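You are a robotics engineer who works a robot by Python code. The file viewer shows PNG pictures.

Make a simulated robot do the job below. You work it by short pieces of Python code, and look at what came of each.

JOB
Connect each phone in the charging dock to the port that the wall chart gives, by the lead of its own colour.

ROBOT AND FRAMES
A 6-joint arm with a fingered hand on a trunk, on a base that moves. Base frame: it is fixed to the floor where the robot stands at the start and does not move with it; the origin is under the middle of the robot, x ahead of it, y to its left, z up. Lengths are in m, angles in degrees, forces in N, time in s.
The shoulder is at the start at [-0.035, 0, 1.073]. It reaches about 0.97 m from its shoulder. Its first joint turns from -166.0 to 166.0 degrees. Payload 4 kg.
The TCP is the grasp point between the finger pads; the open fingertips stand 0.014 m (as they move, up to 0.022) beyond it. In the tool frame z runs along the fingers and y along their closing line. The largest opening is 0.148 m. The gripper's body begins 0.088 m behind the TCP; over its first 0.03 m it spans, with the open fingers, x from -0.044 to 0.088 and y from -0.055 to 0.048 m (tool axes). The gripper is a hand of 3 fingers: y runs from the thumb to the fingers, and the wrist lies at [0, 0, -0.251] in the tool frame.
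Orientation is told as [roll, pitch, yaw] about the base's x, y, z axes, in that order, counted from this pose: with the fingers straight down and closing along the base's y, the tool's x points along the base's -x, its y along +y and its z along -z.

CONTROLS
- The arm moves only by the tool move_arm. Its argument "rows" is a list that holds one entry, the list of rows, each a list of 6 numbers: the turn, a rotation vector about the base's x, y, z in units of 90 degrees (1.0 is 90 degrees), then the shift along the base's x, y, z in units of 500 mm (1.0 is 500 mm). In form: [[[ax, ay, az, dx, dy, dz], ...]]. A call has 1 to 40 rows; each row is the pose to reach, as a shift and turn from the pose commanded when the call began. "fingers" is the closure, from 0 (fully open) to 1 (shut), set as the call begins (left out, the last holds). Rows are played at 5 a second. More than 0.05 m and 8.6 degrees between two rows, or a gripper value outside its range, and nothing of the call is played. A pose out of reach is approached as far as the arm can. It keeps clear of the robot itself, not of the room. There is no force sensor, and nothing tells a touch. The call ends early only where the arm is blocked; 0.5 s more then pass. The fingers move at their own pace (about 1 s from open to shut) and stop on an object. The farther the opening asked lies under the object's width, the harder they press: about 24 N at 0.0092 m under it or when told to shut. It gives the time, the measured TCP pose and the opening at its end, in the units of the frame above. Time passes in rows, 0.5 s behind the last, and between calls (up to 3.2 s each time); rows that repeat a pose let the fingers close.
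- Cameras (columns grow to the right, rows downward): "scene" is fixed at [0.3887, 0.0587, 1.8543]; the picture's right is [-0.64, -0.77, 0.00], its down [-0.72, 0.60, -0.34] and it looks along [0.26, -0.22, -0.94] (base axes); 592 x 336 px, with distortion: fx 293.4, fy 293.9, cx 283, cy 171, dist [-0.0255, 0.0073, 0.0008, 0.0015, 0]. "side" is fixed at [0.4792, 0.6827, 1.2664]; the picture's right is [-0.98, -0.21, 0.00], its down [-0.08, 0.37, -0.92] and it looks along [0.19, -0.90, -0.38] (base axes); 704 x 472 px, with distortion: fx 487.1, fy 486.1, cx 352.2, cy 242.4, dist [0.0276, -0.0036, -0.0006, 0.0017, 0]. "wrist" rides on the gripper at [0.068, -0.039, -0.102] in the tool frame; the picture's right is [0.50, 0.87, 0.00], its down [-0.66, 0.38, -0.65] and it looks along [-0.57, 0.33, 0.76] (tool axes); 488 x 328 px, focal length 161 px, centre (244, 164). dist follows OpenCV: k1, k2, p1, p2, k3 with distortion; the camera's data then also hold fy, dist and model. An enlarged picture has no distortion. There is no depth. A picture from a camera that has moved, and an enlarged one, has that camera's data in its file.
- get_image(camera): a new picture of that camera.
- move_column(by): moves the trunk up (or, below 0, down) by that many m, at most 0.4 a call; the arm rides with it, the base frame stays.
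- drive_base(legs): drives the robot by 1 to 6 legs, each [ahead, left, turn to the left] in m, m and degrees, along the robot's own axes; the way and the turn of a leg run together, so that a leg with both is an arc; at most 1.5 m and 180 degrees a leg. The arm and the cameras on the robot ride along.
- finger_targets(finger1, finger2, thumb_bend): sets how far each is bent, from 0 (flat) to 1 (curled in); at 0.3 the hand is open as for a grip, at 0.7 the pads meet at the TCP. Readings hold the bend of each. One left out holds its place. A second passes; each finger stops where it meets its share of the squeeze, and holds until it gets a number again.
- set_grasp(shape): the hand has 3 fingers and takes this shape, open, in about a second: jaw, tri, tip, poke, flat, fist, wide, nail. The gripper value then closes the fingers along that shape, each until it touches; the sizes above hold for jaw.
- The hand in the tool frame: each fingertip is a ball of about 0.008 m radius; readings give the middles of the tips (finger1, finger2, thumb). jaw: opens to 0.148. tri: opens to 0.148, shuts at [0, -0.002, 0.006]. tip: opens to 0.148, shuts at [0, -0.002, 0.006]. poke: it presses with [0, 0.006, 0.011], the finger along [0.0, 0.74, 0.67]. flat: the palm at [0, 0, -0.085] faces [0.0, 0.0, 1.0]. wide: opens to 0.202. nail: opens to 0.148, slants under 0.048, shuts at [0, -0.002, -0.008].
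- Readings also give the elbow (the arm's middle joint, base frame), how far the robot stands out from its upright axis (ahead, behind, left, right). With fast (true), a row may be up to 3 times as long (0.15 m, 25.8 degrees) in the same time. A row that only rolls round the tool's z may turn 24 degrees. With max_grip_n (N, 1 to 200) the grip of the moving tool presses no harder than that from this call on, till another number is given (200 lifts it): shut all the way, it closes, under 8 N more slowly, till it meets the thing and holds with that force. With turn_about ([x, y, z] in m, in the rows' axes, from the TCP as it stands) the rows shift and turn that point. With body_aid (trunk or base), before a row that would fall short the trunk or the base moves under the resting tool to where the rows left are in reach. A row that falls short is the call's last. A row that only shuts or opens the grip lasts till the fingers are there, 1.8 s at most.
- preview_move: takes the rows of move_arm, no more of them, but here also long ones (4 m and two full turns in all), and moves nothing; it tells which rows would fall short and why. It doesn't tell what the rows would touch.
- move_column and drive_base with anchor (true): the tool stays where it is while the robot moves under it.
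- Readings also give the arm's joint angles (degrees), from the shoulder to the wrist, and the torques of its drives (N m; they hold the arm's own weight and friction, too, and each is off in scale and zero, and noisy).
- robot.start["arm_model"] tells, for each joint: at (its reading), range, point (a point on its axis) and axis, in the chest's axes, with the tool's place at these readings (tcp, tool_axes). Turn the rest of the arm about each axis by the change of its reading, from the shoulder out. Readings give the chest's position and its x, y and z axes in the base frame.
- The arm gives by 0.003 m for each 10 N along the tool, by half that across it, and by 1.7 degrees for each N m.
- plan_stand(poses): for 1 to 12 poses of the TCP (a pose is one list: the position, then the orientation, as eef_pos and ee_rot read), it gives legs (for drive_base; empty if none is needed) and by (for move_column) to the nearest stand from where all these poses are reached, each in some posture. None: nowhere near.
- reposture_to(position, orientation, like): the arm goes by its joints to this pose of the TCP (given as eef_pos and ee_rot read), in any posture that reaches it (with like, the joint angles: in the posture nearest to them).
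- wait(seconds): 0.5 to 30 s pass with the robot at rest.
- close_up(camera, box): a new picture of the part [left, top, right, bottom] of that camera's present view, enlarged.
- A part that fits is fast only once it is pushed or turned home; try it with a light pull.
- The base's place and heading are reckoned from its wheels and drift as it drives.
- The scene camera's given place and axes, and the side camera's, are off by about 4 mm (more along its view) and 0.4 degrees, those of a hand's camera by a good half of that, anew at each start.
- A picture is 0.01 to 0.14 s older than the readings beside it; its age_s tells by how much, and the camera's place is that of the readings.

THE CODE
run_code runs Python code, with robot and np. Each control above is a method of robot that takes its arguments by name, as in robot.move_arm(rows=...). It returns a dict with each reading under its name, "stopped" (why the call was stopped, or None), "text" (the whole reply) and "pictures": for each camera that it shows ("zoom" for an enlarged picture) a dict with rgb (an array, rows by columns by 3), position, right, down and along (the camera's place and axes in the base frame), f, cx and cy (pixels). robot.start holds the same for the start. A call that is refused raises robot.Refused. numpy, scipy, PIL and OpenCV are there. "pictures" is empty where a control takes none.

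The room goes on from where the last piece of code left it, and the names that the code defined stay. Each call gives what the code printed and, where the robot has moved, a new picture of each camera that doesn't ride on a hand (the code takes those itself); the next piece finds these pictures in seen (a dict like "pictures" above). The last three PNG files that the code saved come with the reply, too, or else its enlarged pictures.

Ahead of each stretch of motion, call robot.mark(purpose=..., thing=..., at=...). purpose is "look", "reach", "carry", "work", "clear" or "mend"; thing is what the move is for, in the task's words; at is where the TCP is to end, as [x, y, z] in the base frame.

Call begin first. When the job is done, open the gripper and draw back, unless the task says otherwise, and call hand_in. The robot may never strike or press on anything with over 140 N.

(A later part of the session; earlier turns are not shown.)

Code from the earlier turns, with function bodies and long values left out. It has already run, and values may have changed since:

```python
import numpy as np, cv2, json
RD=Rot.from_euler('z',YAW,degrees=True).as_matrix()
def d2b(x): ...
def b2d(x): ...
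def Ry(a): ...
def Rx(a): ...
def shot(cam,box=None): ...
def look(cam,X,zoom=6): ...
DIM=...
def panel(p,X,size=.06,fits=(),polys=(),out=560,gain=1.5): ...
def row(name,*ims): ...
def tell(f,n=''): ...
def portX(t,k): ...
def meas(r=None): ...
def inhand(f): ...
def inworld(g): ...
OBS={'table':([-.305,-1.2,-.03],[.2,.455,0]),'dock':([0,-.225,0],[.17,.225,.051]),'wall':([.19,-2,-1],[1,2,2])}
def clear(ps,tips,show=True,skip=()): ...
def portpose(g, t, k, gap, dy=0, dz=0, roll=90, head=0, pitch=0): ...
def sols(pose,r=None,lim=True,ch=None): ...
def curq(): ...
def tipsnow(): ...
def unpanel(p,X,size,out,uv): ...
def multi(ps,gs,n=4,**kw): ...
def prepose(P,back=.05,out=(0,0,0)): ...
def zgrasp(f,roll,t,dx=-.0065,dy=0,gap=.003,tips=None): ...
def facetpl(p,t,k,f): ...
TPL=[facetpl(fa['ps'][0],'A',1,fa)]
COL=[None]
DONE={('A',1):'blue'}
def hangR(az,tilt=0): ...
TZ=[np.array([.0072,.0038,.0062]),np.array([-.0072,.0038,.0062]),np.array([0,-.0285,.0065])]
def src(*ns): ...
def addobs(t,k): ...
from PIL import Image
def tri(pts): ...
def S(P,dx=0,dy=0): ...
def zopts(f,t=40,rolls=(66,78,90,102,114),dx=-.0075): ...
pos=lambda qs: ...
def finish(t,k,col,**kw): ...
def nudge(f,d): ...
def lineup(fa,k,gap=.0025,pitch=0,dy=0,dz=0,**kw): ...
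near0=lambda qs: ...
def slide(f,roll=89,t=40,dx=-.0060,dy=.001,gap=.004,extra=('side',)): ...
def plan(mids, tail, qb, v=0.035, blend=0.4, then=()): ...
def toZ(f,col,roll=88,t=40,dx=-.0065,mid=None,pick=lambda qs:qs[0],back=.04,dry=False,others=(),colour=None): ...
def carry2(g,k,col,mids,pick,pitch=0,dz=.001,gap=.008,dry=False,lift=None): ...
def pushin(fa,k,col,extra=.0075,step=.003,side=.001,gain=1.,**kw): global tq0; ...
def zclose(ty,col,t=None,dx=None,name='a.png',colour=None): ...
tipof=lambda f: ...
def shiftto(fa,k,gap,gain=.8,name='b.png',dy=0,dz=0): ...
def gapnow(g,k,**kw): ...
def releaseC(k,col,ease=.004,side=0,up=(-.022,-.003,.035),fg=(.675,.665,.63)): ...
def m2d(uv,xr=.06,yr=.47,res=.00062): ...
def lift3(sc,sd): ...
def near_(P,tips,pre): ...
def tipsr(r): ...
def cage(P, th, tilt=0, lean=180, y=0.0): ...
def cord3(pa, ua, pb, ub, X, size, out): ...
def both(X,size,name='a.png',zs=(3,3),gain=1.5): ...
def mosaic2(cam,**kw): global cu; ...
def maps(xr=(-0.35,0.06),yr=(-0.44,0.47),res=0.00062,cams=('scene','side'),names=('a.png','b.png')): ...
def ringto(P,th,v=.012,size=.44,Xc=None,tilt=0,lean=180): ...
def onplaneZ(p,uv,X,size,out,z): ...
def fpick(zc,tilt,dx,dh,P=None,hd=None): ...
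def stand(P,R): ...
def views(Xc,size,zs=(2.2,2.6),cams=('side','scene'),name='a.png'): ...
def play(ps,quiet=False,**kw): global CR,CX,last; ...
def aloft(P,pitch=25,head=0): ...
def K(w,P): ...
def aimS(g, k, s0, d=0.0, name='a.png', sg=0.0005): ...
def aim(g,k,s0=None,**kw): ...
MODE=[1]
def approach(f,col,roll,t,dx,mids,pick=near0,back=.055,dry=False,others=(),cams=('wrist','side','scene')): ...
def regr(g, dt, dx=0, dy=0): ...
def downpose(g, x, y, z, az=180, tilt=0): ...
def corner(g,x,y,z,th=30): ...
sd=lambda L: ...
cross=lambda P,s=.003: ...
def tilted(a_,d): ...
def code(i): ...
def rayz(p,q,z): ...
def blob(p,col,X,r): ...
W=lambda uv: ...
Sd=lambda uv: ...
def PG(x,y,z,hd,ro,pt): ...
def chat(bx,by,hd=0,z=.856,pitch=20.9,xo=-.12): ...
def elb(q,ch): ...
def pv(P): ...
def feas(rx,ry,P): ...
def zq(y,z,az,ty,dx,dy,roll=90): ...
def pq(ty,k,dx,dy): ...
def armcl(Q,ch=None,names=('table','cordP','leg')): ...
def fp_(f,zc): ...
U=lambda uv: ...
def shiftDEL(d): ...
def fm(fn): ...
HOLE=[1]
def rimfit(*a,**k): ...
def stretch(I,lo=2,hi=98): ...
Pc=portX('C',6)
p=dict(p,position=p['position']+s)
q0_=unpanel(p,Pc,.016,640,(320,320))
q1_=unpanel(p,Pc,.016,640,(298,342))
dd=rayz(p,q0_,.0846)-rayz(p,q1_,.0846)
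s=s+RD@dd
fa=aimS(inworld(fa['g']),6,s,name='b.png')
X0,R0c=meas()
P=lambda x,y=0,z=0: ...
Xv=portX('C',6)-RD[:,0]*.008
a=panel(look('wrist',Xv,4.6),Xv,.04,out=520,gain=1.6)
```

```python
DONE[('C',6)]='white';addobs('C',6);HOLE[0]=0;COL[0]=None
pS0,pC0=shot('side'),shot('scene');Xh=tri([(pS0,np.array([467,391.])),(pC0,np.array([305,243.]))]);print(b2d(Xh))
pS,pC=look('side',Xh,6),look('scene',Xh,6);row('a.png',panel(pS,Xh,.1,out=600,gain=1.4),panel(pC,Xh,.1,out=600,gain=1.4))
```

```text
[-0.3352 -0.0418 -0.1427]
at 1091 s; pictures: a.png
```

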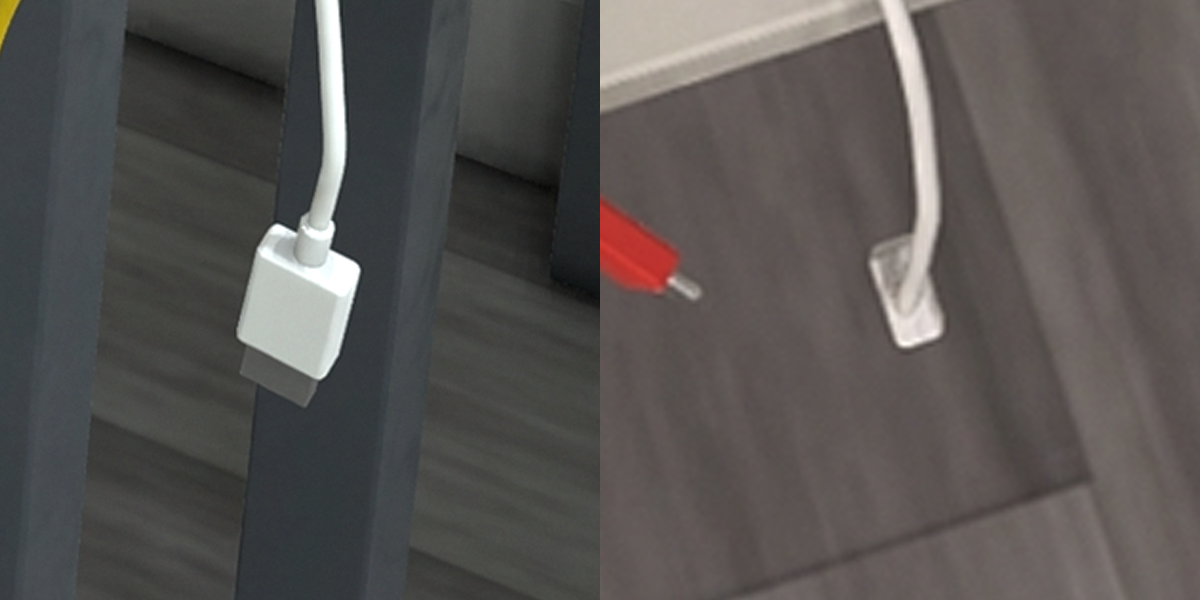

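```python
Xh=tri([(pS,unpanel(pS,Xh,.1,600,(298,305))),(pC,unpanel(pC,Xh,.1,600,(306,293)))])
gs=[dict(X=Xh,R=RD@Rx(a)@Ry(-b)@RD.T@hangR(az),ty='A',d=DIM['A']) for az in (180,190) for b in (4,10) for a in (-8,0)]
f=multi([pS,pC],gs,n=4,spread=(.0008,5),off=.001);tell(f);print((f['O'][1:]@RD*1e3).round(1).tolist(),(RD.T@f['R']).T[:2].round(2).tolist());row('a.png',*[panel(p,f['X'],.06,[dict(f,X=f['X']+o)],out=450,gain=1.4) for p,o in zip((pS,pC),f['O'])])
OBS['redC']=([-.345,-.008,-.006],[-.305,.03,.014]);OBS['yelC']=([-.345,.025,-.145],[-.305,.06,.0])
zopts(f,40,(78,84,90,96),-.0065);print(curq().round())
```

```text
pos mm [-334.3  -43.2 -144.4] head,pitch,roll [ -42.   -78.6 -132.1] sd [0.85 0.18 0.75 1.05 0.38 0.27] inl 0.79/107
[[0.4, -0.1, 0.1]] [[0.15, -0.13, -0.98], [-0.99, -0.01, -0.15]]
0 78 (19.5, 'f2L0', 'yelC') [[63, 85, 111, 156, 79, 80], [63, 85, 111, -24, -79, -100]] wrist [-0.55  0.03 -0.01]
0 84 (22.0, 'f2L0', 'yelC') [[66, 84, 110, 148, 77, 77], [66, 84, 110, -32, -77, -103]] wrist [-0.55  0.01 -0.01]
0 90 (24.9, 'f2L0', 'yelC') [[69, 84, 108, 141, 73, 75], [69, 84, 108, -39, -73, -105]] wrist [-0.55 -0.01 -0.01]
0 96 (26.7, 'f2L1', 'yelC') [[71, 83, 106, 133, 70, 74], [71, 83, 106, -47, -70, -106]] wrist [-0.55 -0.03 -0.  ]
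[47. 55. 67. 32. 26. 45.]
at 1091 s; pictures: a.png
```

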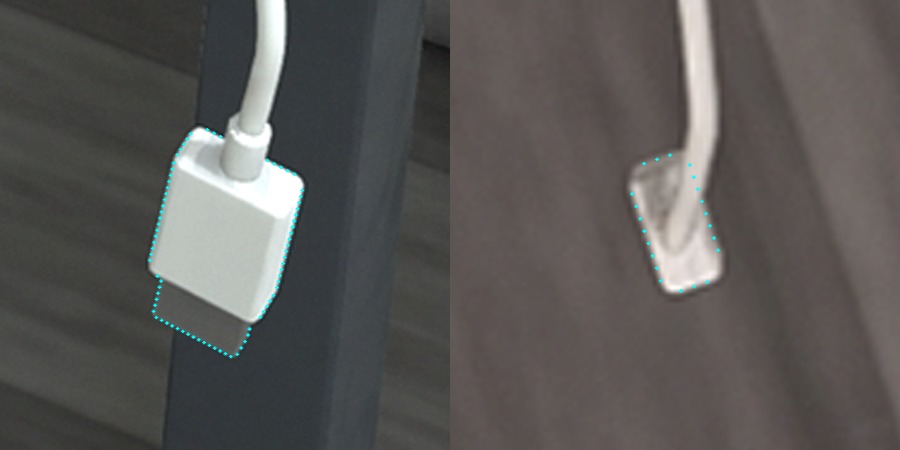

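```python
OBS['cordW']=([-.352,-.052,-.09],[-.29,-.025,.03])
mids=[(0,(-.10,-.03,.165)),(.2,(-.335,-.05,.11)),(.6,(-.42,-.05,-.02))]
G=zgrasp(f,90,40,dx=-.0065,gap=.005,tips=TZ);Pp=prepose(G,.04);ps,Q=plan(mids,[Pp],near0(sols(Pp)));b_=clear(ps[2:],TZ);assert min(v[0] for v in b_.values())>.003
f=toZ(f,'white',90,40,-.0065,mid=mids,pick=near0,colour=False)
```

```text
rows 33 variant 0 7.8 from [32. 26. 45.] to [ -43.  -76. -108.] twist (187, 201) q3 132.0
cordW:11.0 f1L1@14 | cordW:10.7 f2L2@28
rows 33 variant 0 7.8 from [32. 26. 45.] to [ -43.  -76. -108.] twist (187, 201) q3 132.0
plug (np.float64(0.0163), 'nail2', 32) (np.float64(0.3193), 'f2L1', 2) at grasp (9.4, 'f2L1', 'cordW') []
coC5:29.1 nail3@0 | plC6:29.5 nail1@0 | coC6:23.7 nail2@0 | cordW:11.0 f1L1@16 | cordW:10.7 f2L2@30
t 1099.8  D [-374.5  -25.4 -115.9] read-cmd [0.5 0.9 1.1] bend [0.7, 0.7, 0.59] tips [[7.7, 4.4, 6.0], [-7.3, 3.9, 6.2], [0.2, -27.7, 5.8]] F [ 18.7  -4.2 -12.4]
 pos mm [-334.7  -42.2 -144.5] head,pitch,roll [ -39.8  -77.6 -129.2] sd [0.36 1.01 0.19 0.42 0.3  1.4 ] inl 0.82/104
  moved [-0.1  0.4  1.1]
balls f1,f2,th in plug [[-27.1, 35.1, 16.2], [-38.3, 25.1, 15.8], [-32.9, 30.1, -15.8]] wrist dir [-0.66  0.75 -0.  ]
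at 1100 s; pictures: scene, side, a.png
```

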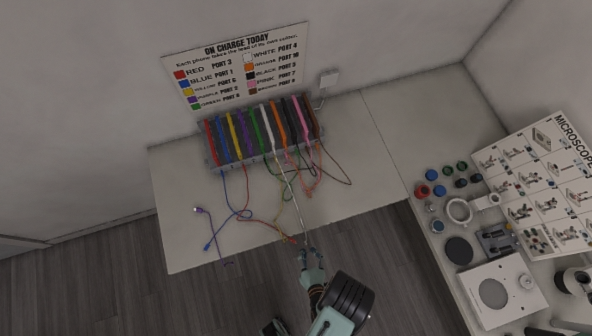

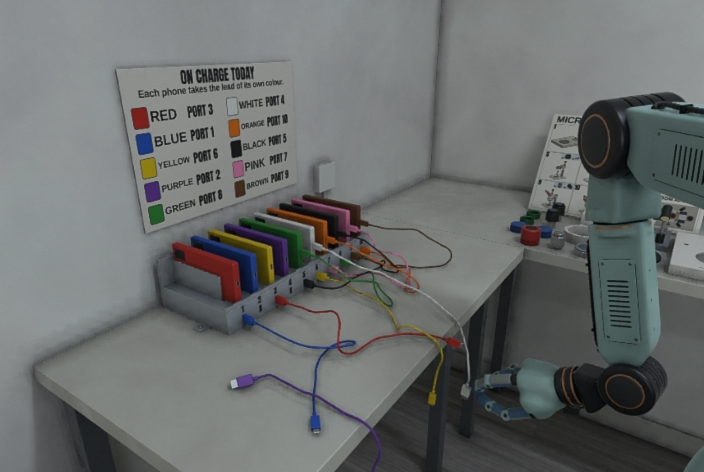

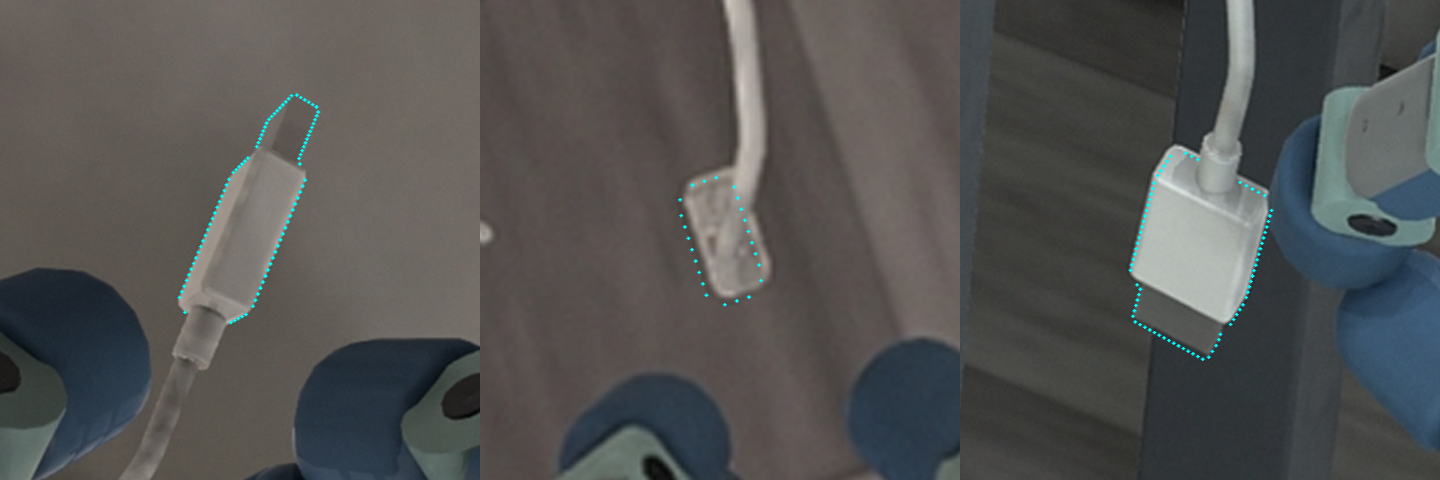

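```python
OBS.pop('cordW');COL[0]='white';f=slide(f,89.5,39.5,-.0064,dy=.0012,extra=('side','scene'))
```

```text
(np.float64(0.0035), 'f3L2', 3)
yelC:25.1 f2L1@4 | yelC:27.5 f2L2@2
 pos mm [-334.2  -41.9 -144.3] head,pitch,roll [ -39.2  -77.2 -128.9] sd [0.15 0.68 0.14 0.37 0.23 0.9 ] inl 0.78/100
  moved [-0.2 -0.5  0.3]
balls f1,f2,th in plug [[-0.5, 6.5, 16.3], [-11.9, -3.2, 15.7], [-6.5, 2.5, -15.8]] wrist dir [-0.64  0.77  0.02]
at 1101 s; pictures: scene, side, a.png
```

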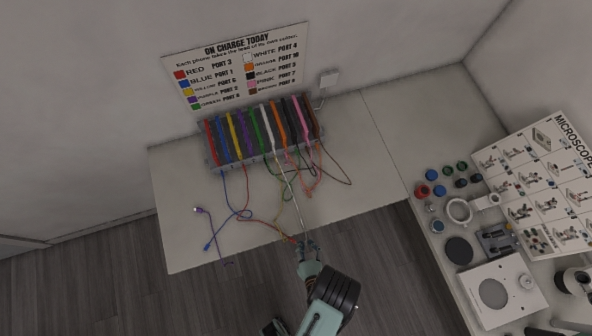

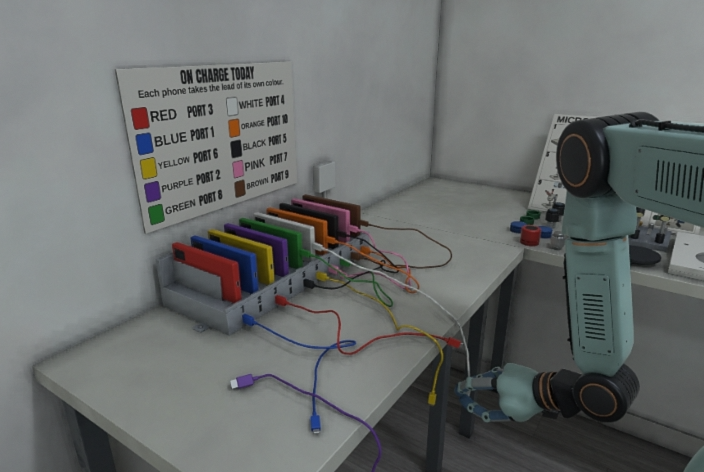

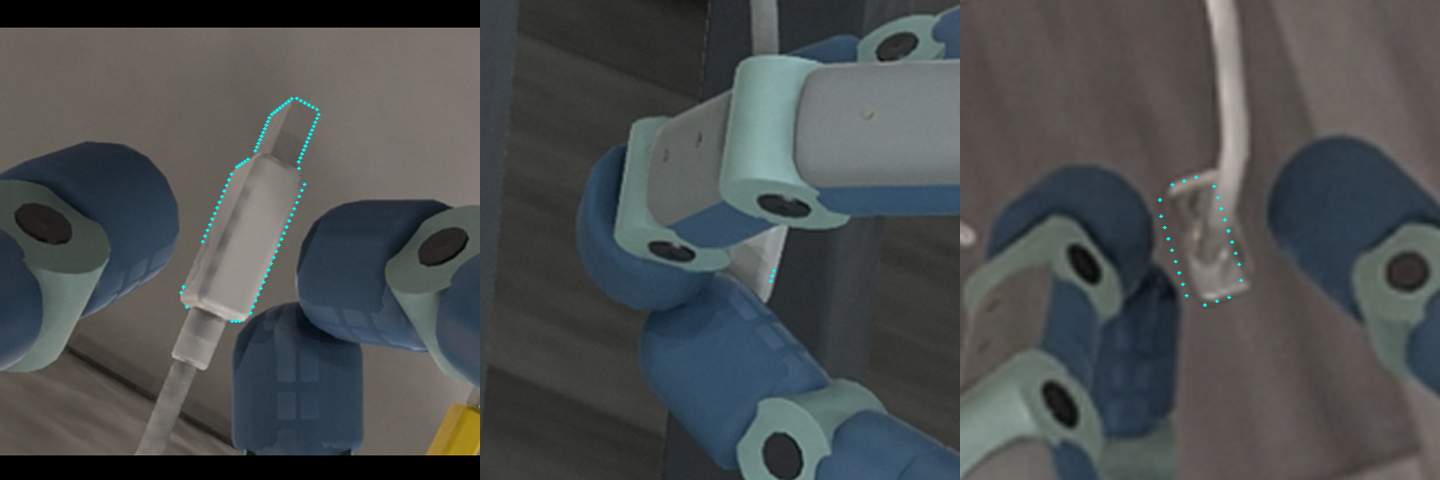

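```python
nudge(f,[-.0002,-.0011,0]);h=zclose('A','white',t=40,colour=False);g=inhand(h);tn=tipsnow()
for gap in (.008,-.009): P=portpose(g,'A',4,gap,pitch=-2);print(gap,S(P),end=' ');clear([P],tn)
```

```text
t 1103.1  D [-340.9  -28.6 -136.6] read-cmd [0.3 0.2 0.9] bend [0.68, 0.68, 0.7] tips [[7.5, 8.9, 6.9], [-6.9, 8.7, 6.6], [-0.3, -9.0, 6.8]] F [ 19.5  -4.  -12.3]
inl 0.75/68
balls f1,f2,th in plug [[-0.7, 7.1, 8.6], [-12.1, -1.8, 8.6], [-6.9, 1.9, -9.2]] wrist dir [-0.63  0.78 -0.01]
0.008 [[40, 59, 78, 84, 13, -7]] table:8.0 f2L1@0 | table:7.8 nail3@0 | dock:13.6 f1L1@0 | dock:14.1 f1L2@0 | ph4:20.4 f1L1@0 | ph4:20.9 f1L2@0 | plA5:22.2 f1L1@0 | plA5:20.5 f1L2@0 | coA5:15.7 f2L1@0 | coA5:16.2 f2L2@0 | plA3:13.9 f3L1@0 | plA3:14.4 f3L2@0 | coA3:6.4 f3L1@0 | coA3:6.9 f3L2@0 | plC5:22.7 f1L1@0 | coC5:12.5 f1L0@0
-0.009 [[40, 61, 74, 72, 14, 6]] table:8.0 f2L1@0 | table:7.8 nail3@0 | dock:-3.4 f1L1@0 | dock:-2.9 f1L2@0 | ph4:4.5 f1L1@0 | ph4:5.0 f1L2@0 | plA5:22.2 f1L1@0 | plA5:20.3 f1L2@0 | coA5:15.1 f2L1@0 | coA5:15.9 f2L2@0 | plA3:3.4 f3L1@0 | plA3:3.9 f3L2@0 | coA3:6.4 f3L1@0 | coA3:6.9 f3L2@0 | plC5:13.9 f1L0@0 | coC5:12.5 f1L0@0
at 1103 s; pictures: scene, side, a.png
```

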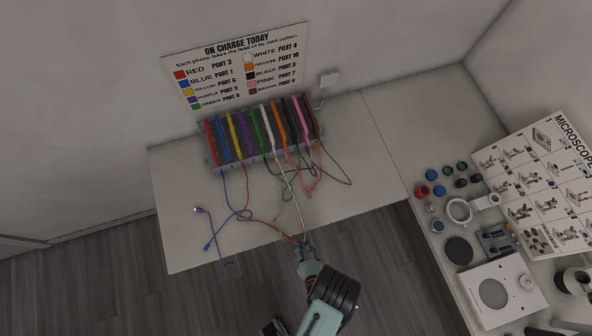

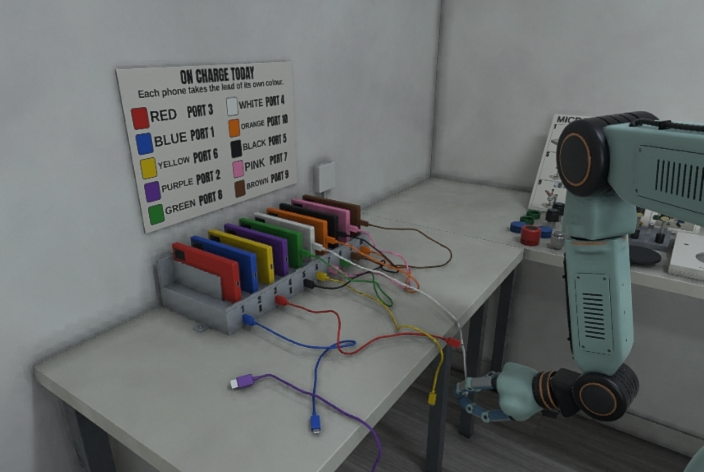

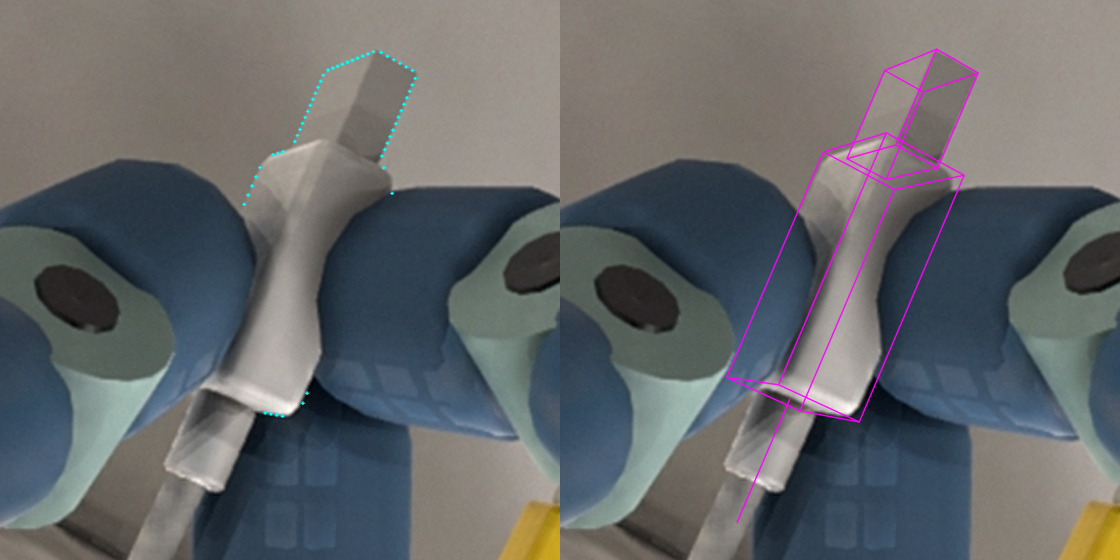

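```python
MODE[0]=0;print(S(portpose(g,'A',4,.008,pitch=1)))
mids=[(.05,(-.395,-.04,-.05)),(.35,(-.36,-.025,.08)),(.7,(-.225,.035,.13)),(.92,(-.12,.06,.085))]
ps=carry2(g,4,'white',mids,pos,pitch=1,dry=True);print(max(np.linalg.norm(b2d(p[0])-[-.02,-.021,.085]) for p in ps))
```

```text
[[40, 59, 81, 105, 14, -28], [40, 59, 81, -75, -14, 152]]
rows 31 variant 0 7.8 from [ -38.  -76. -105.] to [105.  14. -28.] twist (184, 196) q3 139.0
[[[1, -1, -10], [-10, 1, -1]], [[0, -1, -10], [-10, 3, 0]], [[-1, 0, -10], [-9, 5, 1]], [[0, 1, -10], [-6, 8, 1]], [[2, 3, -10], [-4, 9, 2]], [[4, 4, -9], [-2, 9, 3]], [[6, 4, -7], [0, 9, 5]], [[8, 4, -5], [1, 7, 7]], [[9, 3, -3], [1, 4, 9]], [[10, 1, -1], [1, 1, 10]], [[10, 0, 0], [0, 0, 10]]]
table:6.2 f2L1@30 | table:6.7 f2L2@30 | dock:15.1 f1L1@30 | dock:15.6 f1L2@30 | ph4:21.9 f1L1@30 | ph4:22.4 f1L2@30 | plA5:22.3 f1L1@30 | plA5:20.6 f1L2@30 | coA5:15.7 f2L1@30 | coA5:16.2 f2L2@30 | plA3:14.2 f3L1@30 | plA3:14.7 f3L2@30 | coA3:5.9 f3L1@30 | coA3:6.4 f3L2@30 | plC5:24.5 f1L1@30 | coC5:12.5 f1L0@30 | coC5:21.4 f1L2@28 | redC:17.9 f2L1@5 | redC:18.4 f2L2@5 | yelC:25.7 f2L1@0 | yelC:28.9 f2L2@0
0.39218281686534284
at 1103 s; pictures: scene, side
```

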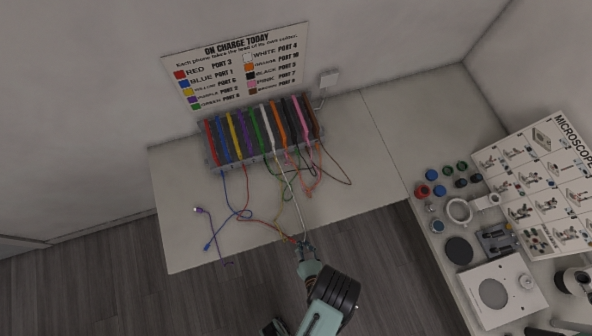

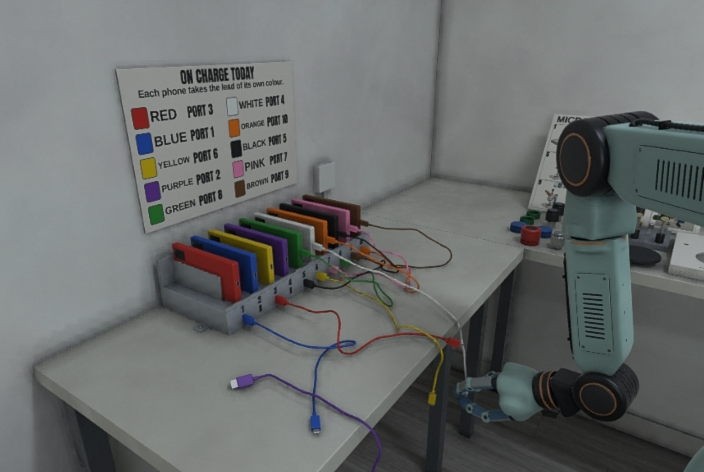

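```python
mids[0]=(.05,(-.388,-.042,-.05));mids[1]=(.35,(-.355,-.028,.08));fa=carry2(g,4,'white',mids,pos,pitch=1)
```

```text
rows 31 variant 0 7.8 from [ -38.  -76. -105.] to [105.  14. -28.] twist (184, 196) q3 138.0
table:6.2 f2L1@30 | table:6.7 f2L2@30 | dock:15.1 f1L1@30 | dock:15.6 f1L2@30 | ph4:21.9 f1L1@30 | ph4:22.4 f1L2@30 | plA5:22.3 f1L1@30 | plA5:20.6 f1L2@30 | coA5:15.7 f2L1@30 | coA5:16.2 f2L2@30 | plA3:14.2 f3L1@30 | plA3:14.7 f3L2@30 | coA3:5.9 f3L1@30 | coA3:6.4 f3L2@30 | plC5:24.5 f1L1@30 | coC5:12.5 f1L0@30 | coC5:21.4 f1L2@28 | redC:15.1 f2L1@5 | redC:15.6 f2L2@5 | yelC:25.8 f2L1@0 | yelC:29.1 f2L2@0
t 1109.7  D [-39.5  63.3  26. ] read-cmd [ 0.9 -0.5  0.4] bend [0.69, 0.69, 0.7] tips [[7.4, 6.9, 5.9], [-7.2, 7.2, 5.4], [-0.4, -10.2, 7.4]] F [ 1.3 -3.5  0.2]
  wrist-only inl 0.79, along ray -2.2 score 3.8 (median 2.3)
 pos mm [-29.2  65.8  20.3] head,pitch,roll [-0.5  0.5 88.6] sd [0.15 0.37 0.12 0.38 0.22 0.46] inl 0.79/101
tip-port [-8.74  2.58  2.53] shift [ 0.1  0.7 -0.2] rim 0.23/72
balls f1,f2,th in plug [[-0.5, 5.6, 8.8], [-12.1, -3.3, 9.3], [-5.9, -0.4, -8.2]] wrist dir [-0.63  0.77  0.02]
at 1110 s; pictures: scene, side, a.png
```

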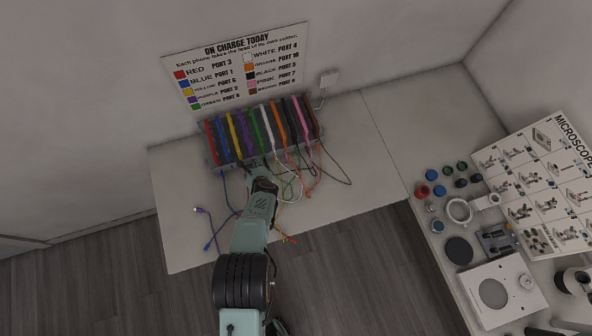

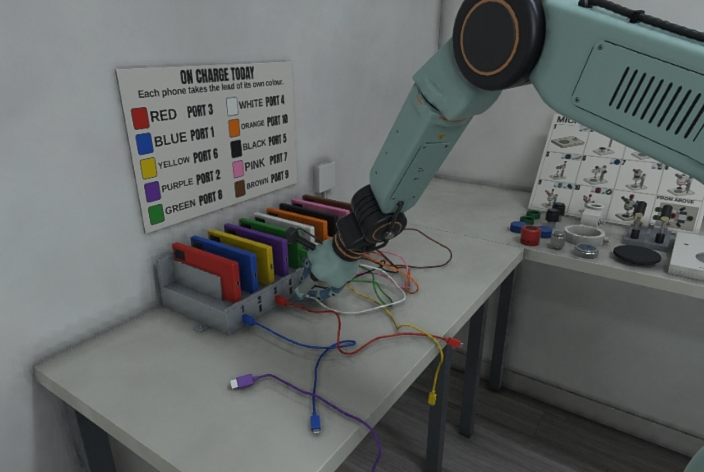

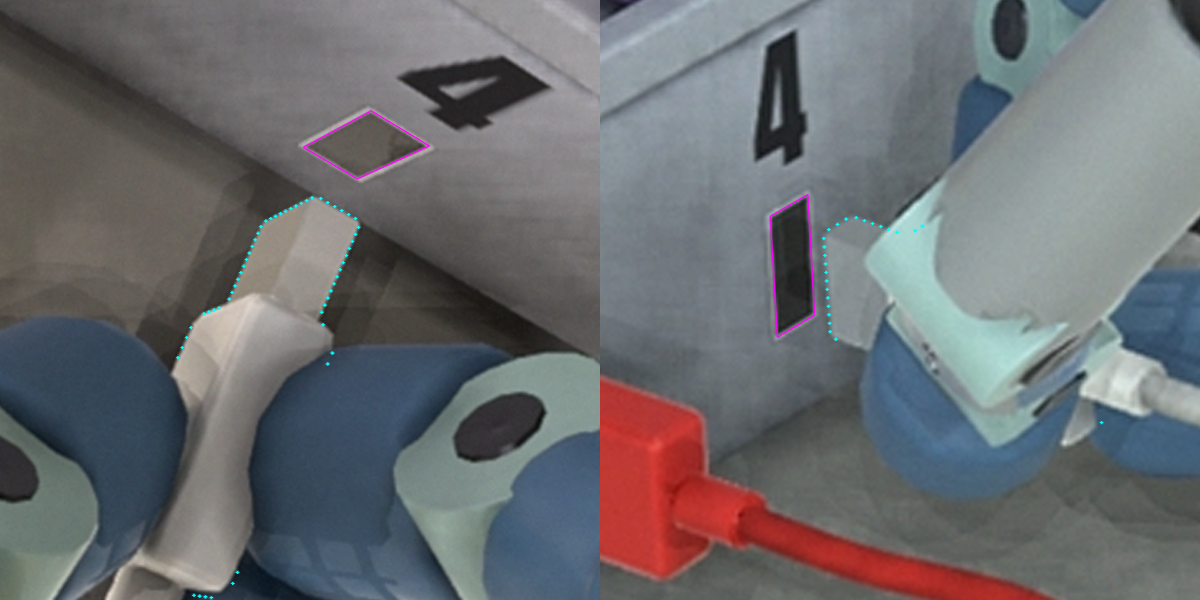

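```python
fa=lineup(fa,4,gap=.003,pitch=1.5)
```

```text
table:3.2 f2L1@1 | table:3.7 f2L2@1 | dock:10.8 f1L1@1 | dock:11.3 f1L2@1 | ph4:18.7 f1L1@1 | ph4:19.2 f1L2@1 | plA5:18.1 f1L1@1 | plA5:17.6 f1L2@1 | coA5:12.0 f2L1@1 | coA5:13.1 f2L2@1 | plA3:10.6 f3L1@1 | plA3:11.1 f3L2@1 | coA3:5.4 f3L1@0 | coA3:5.9 f3L2@0 | plC5:19.7 f1L0@1 | coC5:7.5 f1L0@1
  wrist-only inl 0.85, along ray -1.2 score 3.9 (median 2.5)
 pos mm [-24.1  61.9  16.7] head,pitch,roll [-0.1  1.3 90.2] sd [0.15 0.37 0.12 0.43 0.21 0.49] inl 0.76/101
tip-port [-3.57 -1.21 -0.81] shift [-0.7 -0.3 -0.2] rim 0.25/51
at 1111 s; pictures: scene, side, a.png
```

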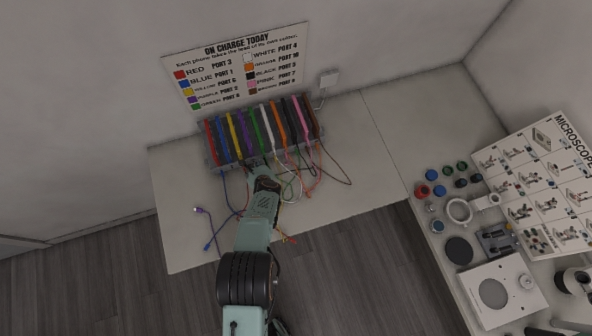

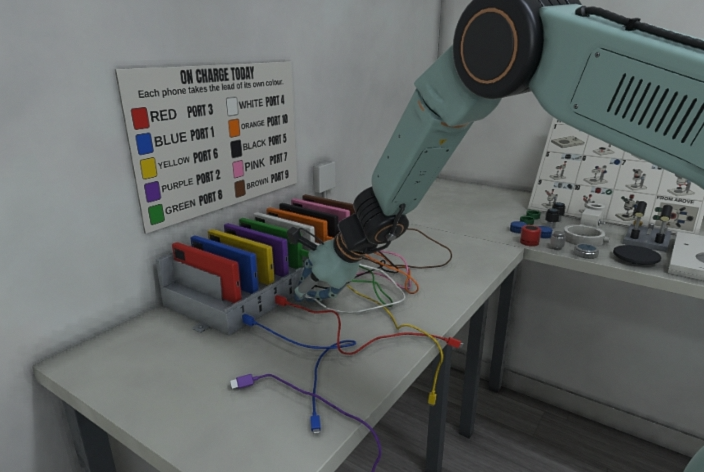

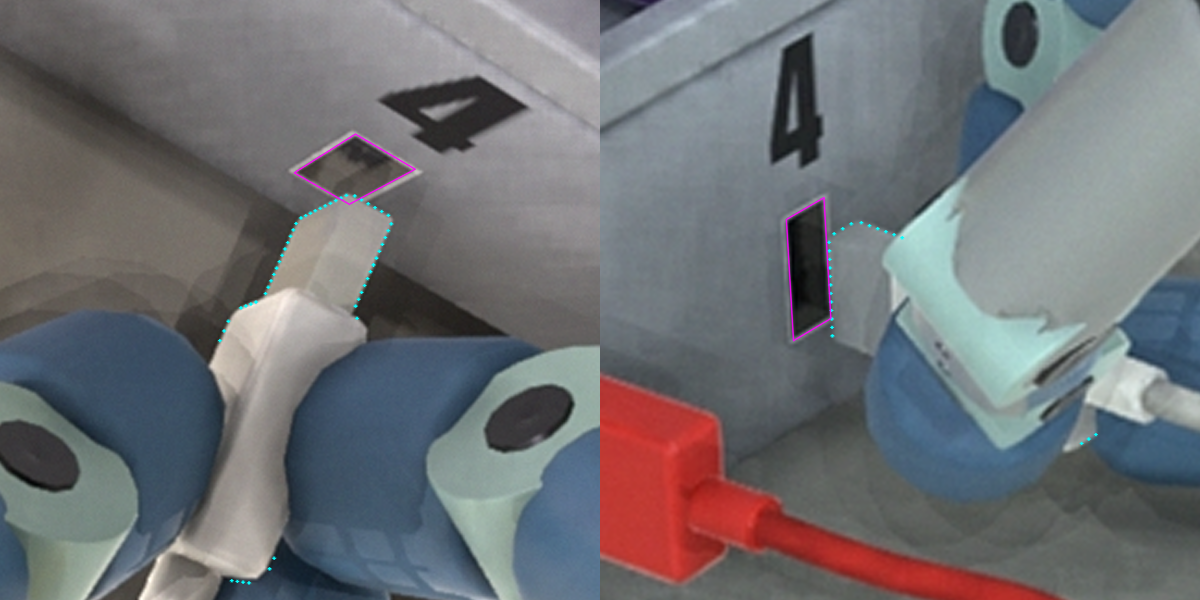

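```python
fa=shiftto(fa,4,.002,gain=.7,name='a.png')
```

```text
wrist-only inl 0.82, along ray -1.0 score 3.7 (median 2.8)
 pos mm [-22.   63.2  17.5] head,pitch,roll [-0.1  1.3 90. ] sd [0.15 0.36 0.12 0.41 0.21 0.45] inl 0.78/102
tip-port [-1.51  0.09 -0.02] shift [-0.2  0.1 -0.1] rim 0.23/45
at 1111 s; pictures: scene, side, a.png
```

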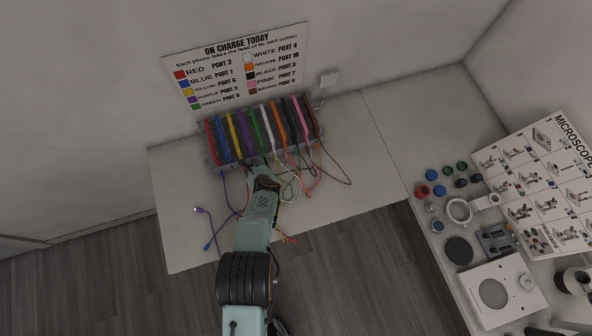

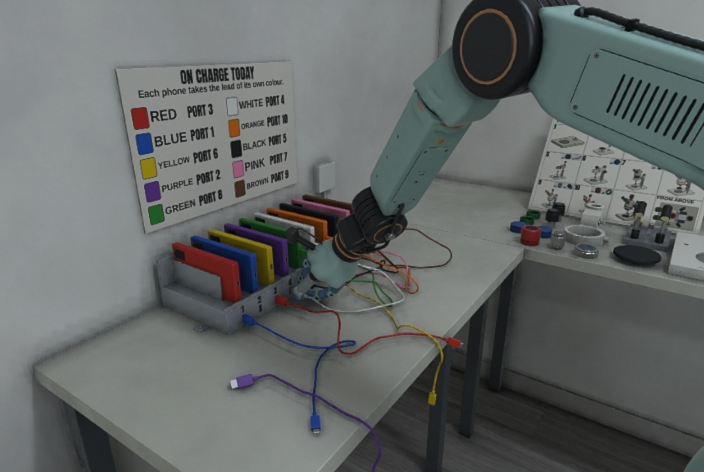

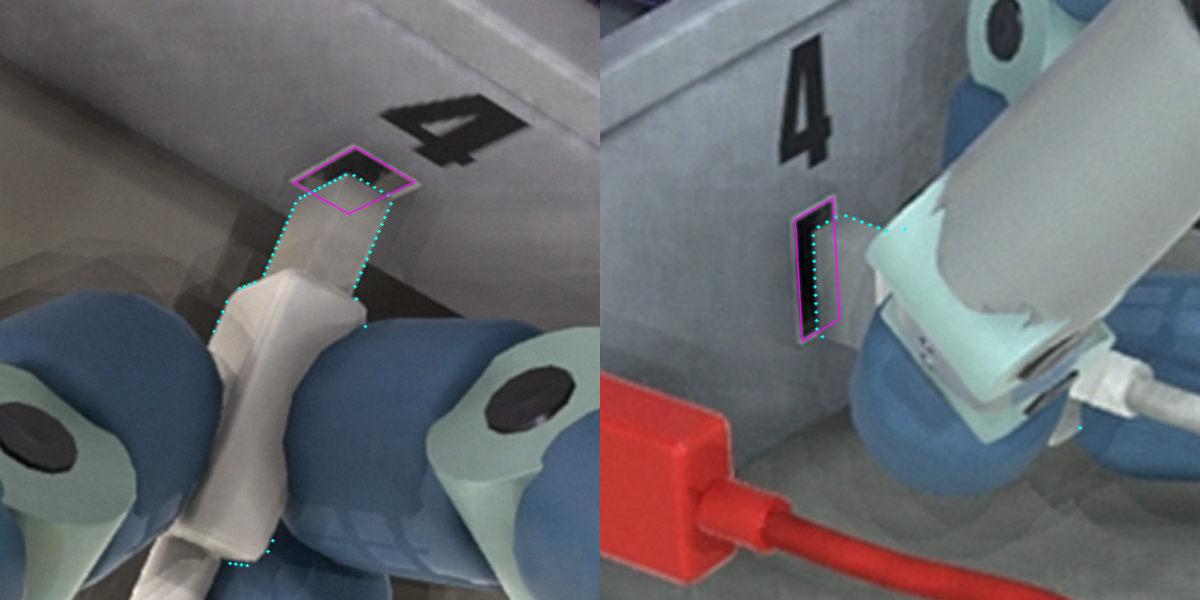

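```python
TPL[0]=facetpl(fa['ps'][0],'A',4,fa);h=pushin(fa,4,'white',extra=.0062,side=.003,gain=.6)
```

```text
t 1113.0  D [-15.6  58.1  23.5] read-cmd [-4.4  0.1 -0. ] bend [0.69, 0.69, 0.7] tips [[6.8, 5.6, 5.6], [-8.3, 6.5, 6.1], [-0.3, -11.4, 6.4]] F [-12.    4.1  -0.2]
tip-port [ 9.5  0.4 -0. ] [ 3.1 -0.  89.1] shift [-4.9  1.  -0.5] inl 0.64/28 ncc 0.98/4026 best [(np.float64(9.0), 2, 2.32), (np.float64(9.5), 2, 2.24), (np.float64(9.5), 4, 2.15)]
balls f1,f2,th in plug [[-1.1, 5.0, 8.7], [-12.2, -5.3, 9.0], [-5.3, 0.1, -8.6]] wrist dir [-0.65  0.76 -0.01]
at 1113 s; pictures: scene, side, a.png
```

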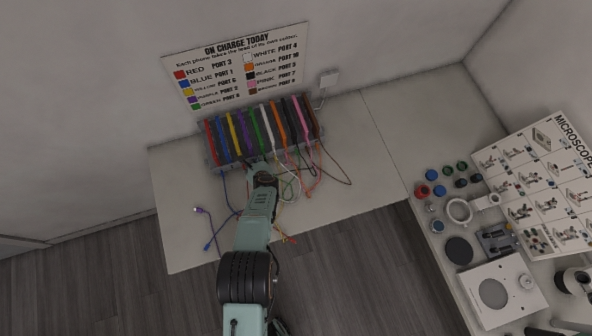

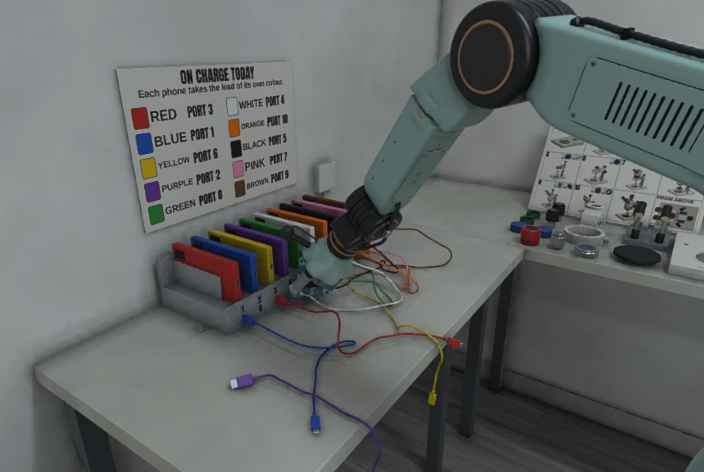

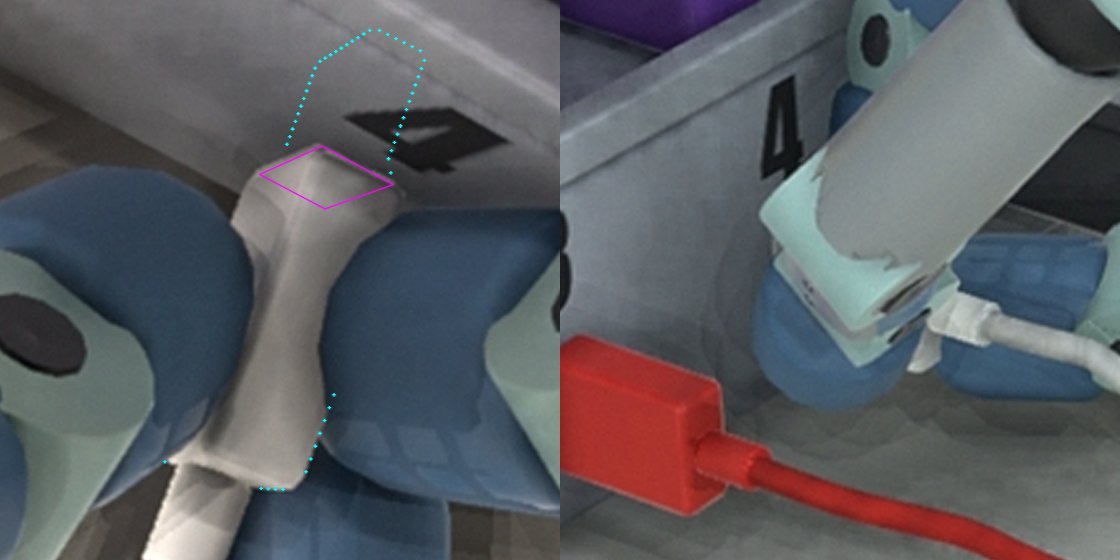

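```python
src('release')
X0,R0c=meas();play([(X0+RD@np.array([.0013,0,0]),R0c)]);fs=finish('A',4,'white',ease=.006,fg=(.668,.66,.67))
```

```text
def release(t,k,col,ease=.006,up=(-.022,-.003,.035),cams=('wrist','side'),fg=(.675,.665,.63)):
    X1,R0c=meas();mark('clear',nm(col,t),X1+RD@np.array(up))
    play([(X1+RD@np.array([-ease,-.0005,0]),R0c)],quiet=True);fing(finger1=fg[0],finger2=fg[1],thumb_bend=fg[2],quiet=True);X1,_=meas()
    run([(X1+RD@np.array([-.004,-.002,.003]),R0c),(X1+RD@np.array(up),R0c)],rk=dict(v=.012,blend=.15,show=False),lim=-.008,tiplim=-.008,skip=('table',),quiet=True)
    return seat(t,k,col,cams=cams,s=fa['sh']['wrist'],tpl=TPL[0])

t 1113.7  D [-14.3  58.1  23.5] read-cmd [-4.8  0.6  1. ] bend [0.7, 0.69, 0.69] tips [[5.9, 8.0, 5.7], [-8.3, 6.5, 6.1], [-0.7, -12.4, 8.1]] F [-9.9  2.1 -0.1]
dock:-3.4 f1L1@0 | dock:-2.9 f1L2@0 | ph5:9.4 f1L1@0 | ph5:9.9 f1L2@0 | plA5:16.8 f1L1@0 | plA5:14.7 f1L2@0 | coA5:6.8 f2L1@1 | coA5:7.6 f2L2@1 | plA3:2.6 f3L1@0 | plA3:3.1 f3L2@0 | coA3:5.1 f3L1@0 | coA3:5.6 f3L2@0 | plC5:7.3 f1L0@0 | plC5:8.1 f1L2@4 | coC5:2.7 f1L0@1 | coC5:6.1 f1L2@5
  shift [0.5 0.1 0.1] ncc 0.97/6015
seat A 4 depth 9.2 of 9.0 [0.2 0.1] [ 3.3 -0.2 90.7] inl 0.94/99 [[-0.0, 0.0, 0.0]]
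at 1117 s; pictures: scene, side, c.png, a.png, b.png
```

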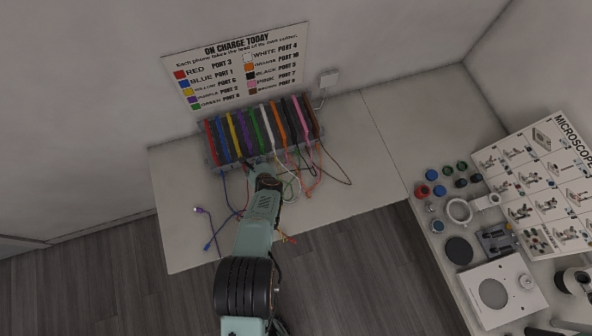

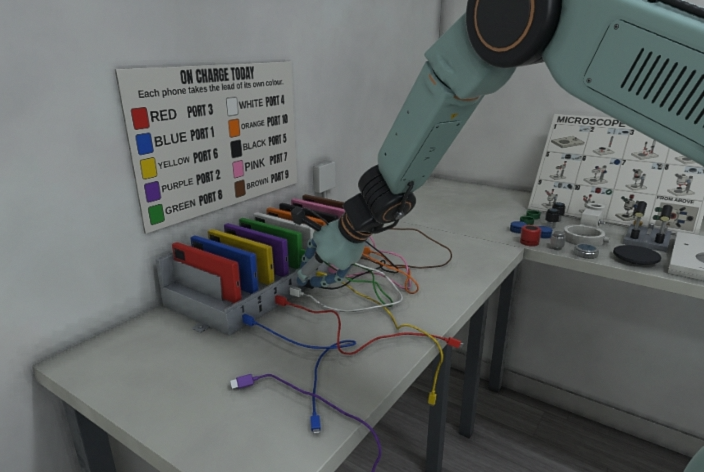

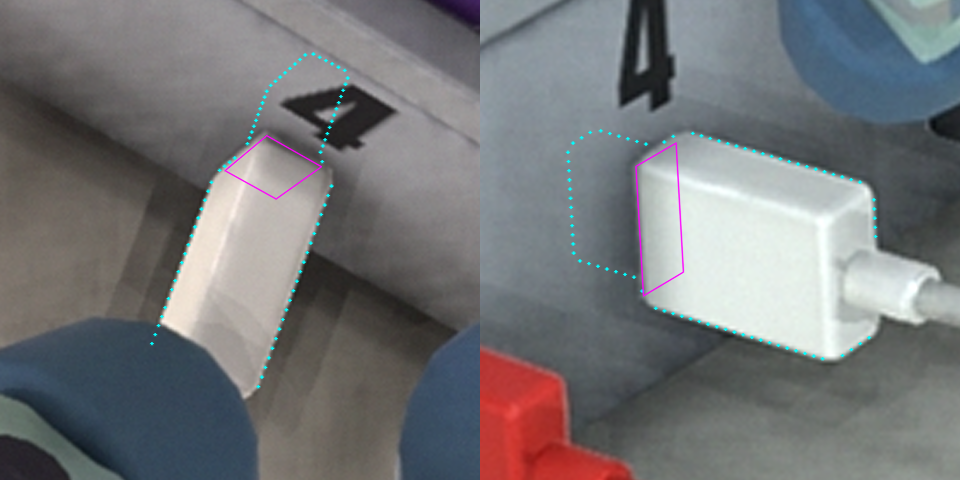

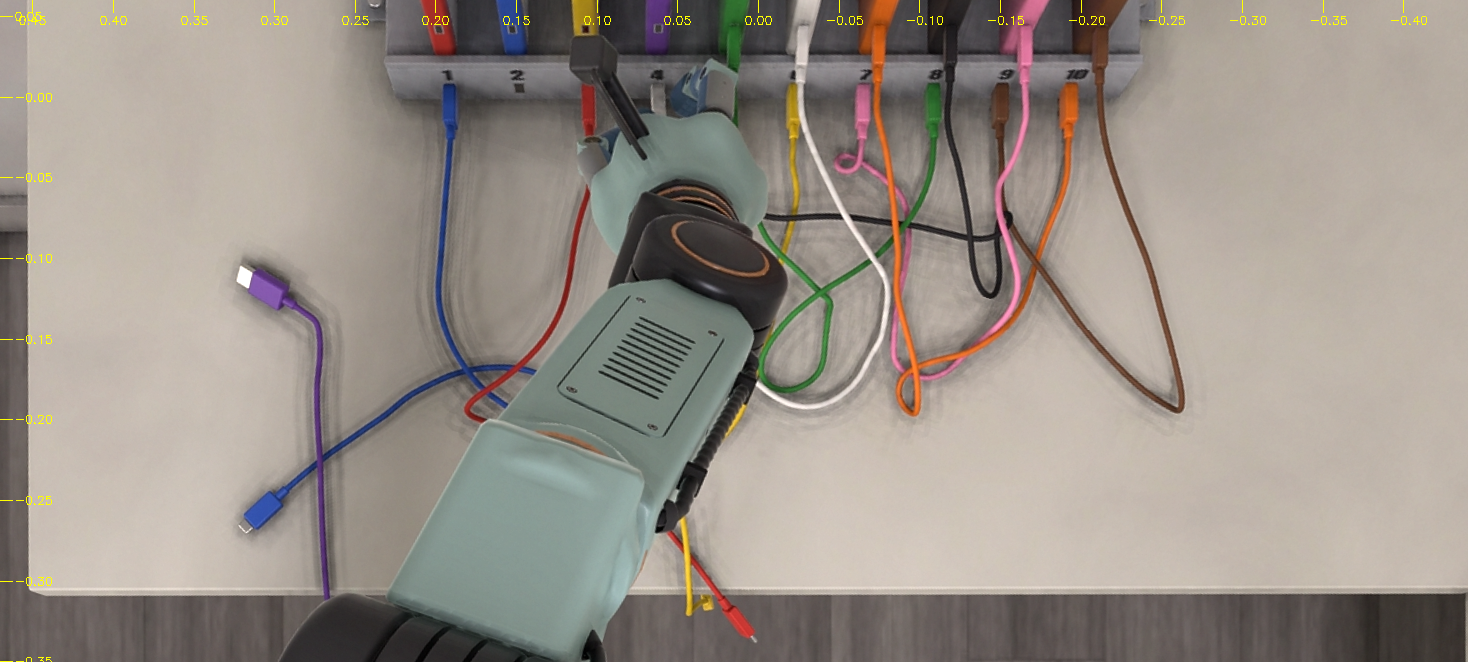

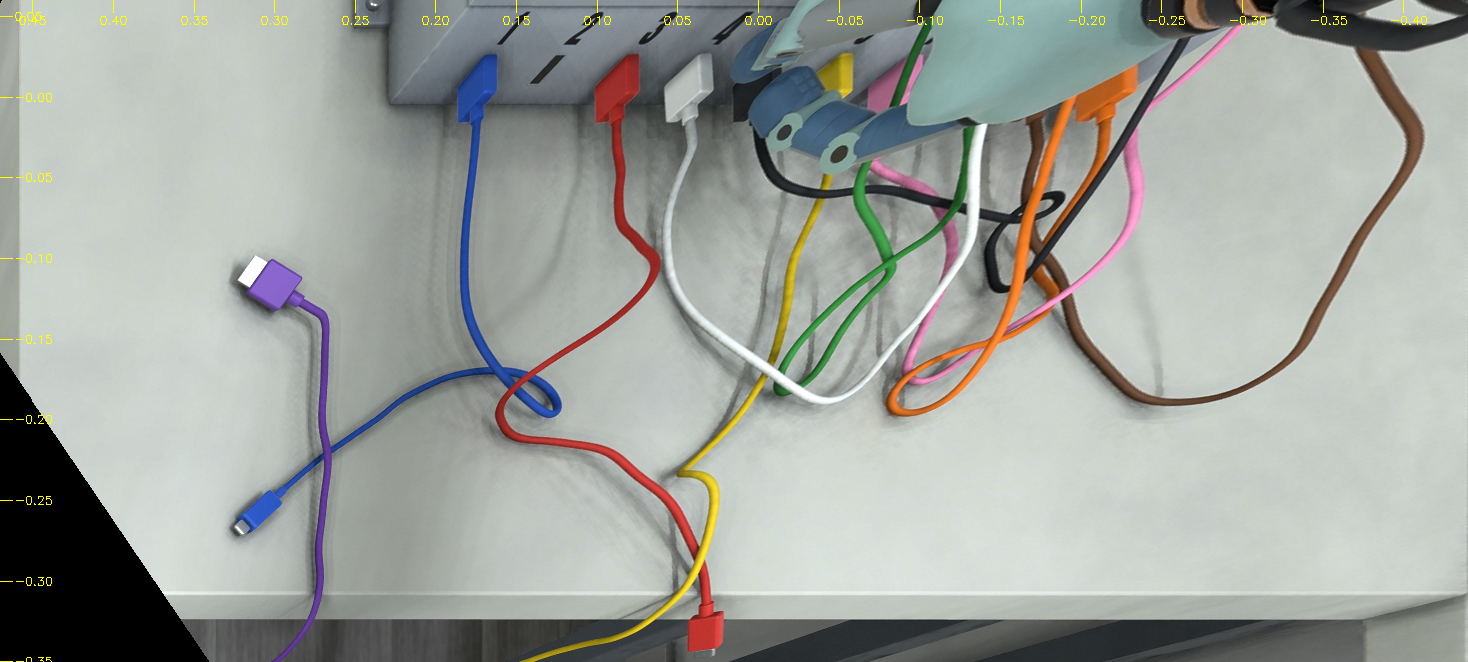

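```python
print(DONE)
Xo=d2b([-.40,.36,.03]);pC=look('scene',Xo,4);q_=unpanel(pC,Xo,.3,700,(1308-700,107))
for z_ in (-.2,-.25,-.3): print(rayz(pC,q_,z_).round(3))
fp=dict(X=d2b(rayz(pC,q_,-.25)),R=hangR(172),ty='C',d=DIM['C']);OBS.pop('cordP');zopts(fp,34,(78,90,102),-.0067)
for roll in (80,90):
  Pp=prepose(zgrasp(fp,roll,34,dx=-.0067,gap=.005,tips=TZ),.06);print(roll,b2d(Pp[0]).round(3),S(Pp),pv(Pp)[:200])
print(curq().round());Image.new('RGB',(8,8)).save('a.png')
```

```text
{('A', 1): 'blue', ('A', 6): 'yellow', ('A', 10): 'orange', ('A', 7): 'pink', ('A', 5): 'black', ('A', 9): 'brown', ('A', 3): 'red', ('C', 10): 'brown', ('C', 5): 'green', ('A', 8): 'green', ('C', 9): 'pink', ('C', 8): 'black', ('C', 7): 'orange', ('C', 6): 'white', ('A', 4): 'white'}
[-0.315  0.264 -0.2  ]
[-0.31   0.271 -0.25 ]
[-0.305  0.279 -0.3  ]
0 78 (128.0, 'palm', 'table') [[0, 95, 100, -143, 72, 105], [0, 95, 100, 37, -72, -75]] wrist [-0.51  0.36 -0.1 ]
0 90 (133.6, 'palm', 'table') [[6, 97, 103, -160, 79, 101], [6, 97, 103, 20, -79, -79]] wrist [-0.52  0.32 -0.1 ]
0 102 (137.5, 'palm', 'table') [[15, 97, 104, 2, -83, -87]] wrist [-0.52  0.27 -0.1 ]
1 78 (16.5, 'wrist', 'table') [] wrist [-0.11  0.18 -0.1 ]
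1 90 (16.5, 'wrist', 'table') [] wrist [-0.1   0.23 -0.1 ]
1 102 (16.5, 'wrist', 'table') [] wrist [-0.1   0.27 -0.1 ]
80 [-0.358  0.301 -0.206] [[-6, 93, 111, -141, 78, 111], [-6, 93, 111, 39, -78, -69]]  row 1 (row 1: joint 4 at its end (1 is at the shoulder); short by 0.353 m and 123.0 degrees; another posture of the arm reaches the last pose; with body_aid the robot looks for a place from which the
90 [-0.362  0.292 -0.206] [[2, 95, 113, -156, 87, 106], [2, 95, 113, 24, -87, -74]]  row 1 (row 1: joint 4 at its end (1 is at the shoulder); short by 0.35 m and 128.0 degrees; another posture of the arm reaches the last pose; with body_aid the robot looks for a place from which the 
[ 42.  56.  82.  98.  17. -21.]
at 1117 s; pictures: scene, side, a.png
```

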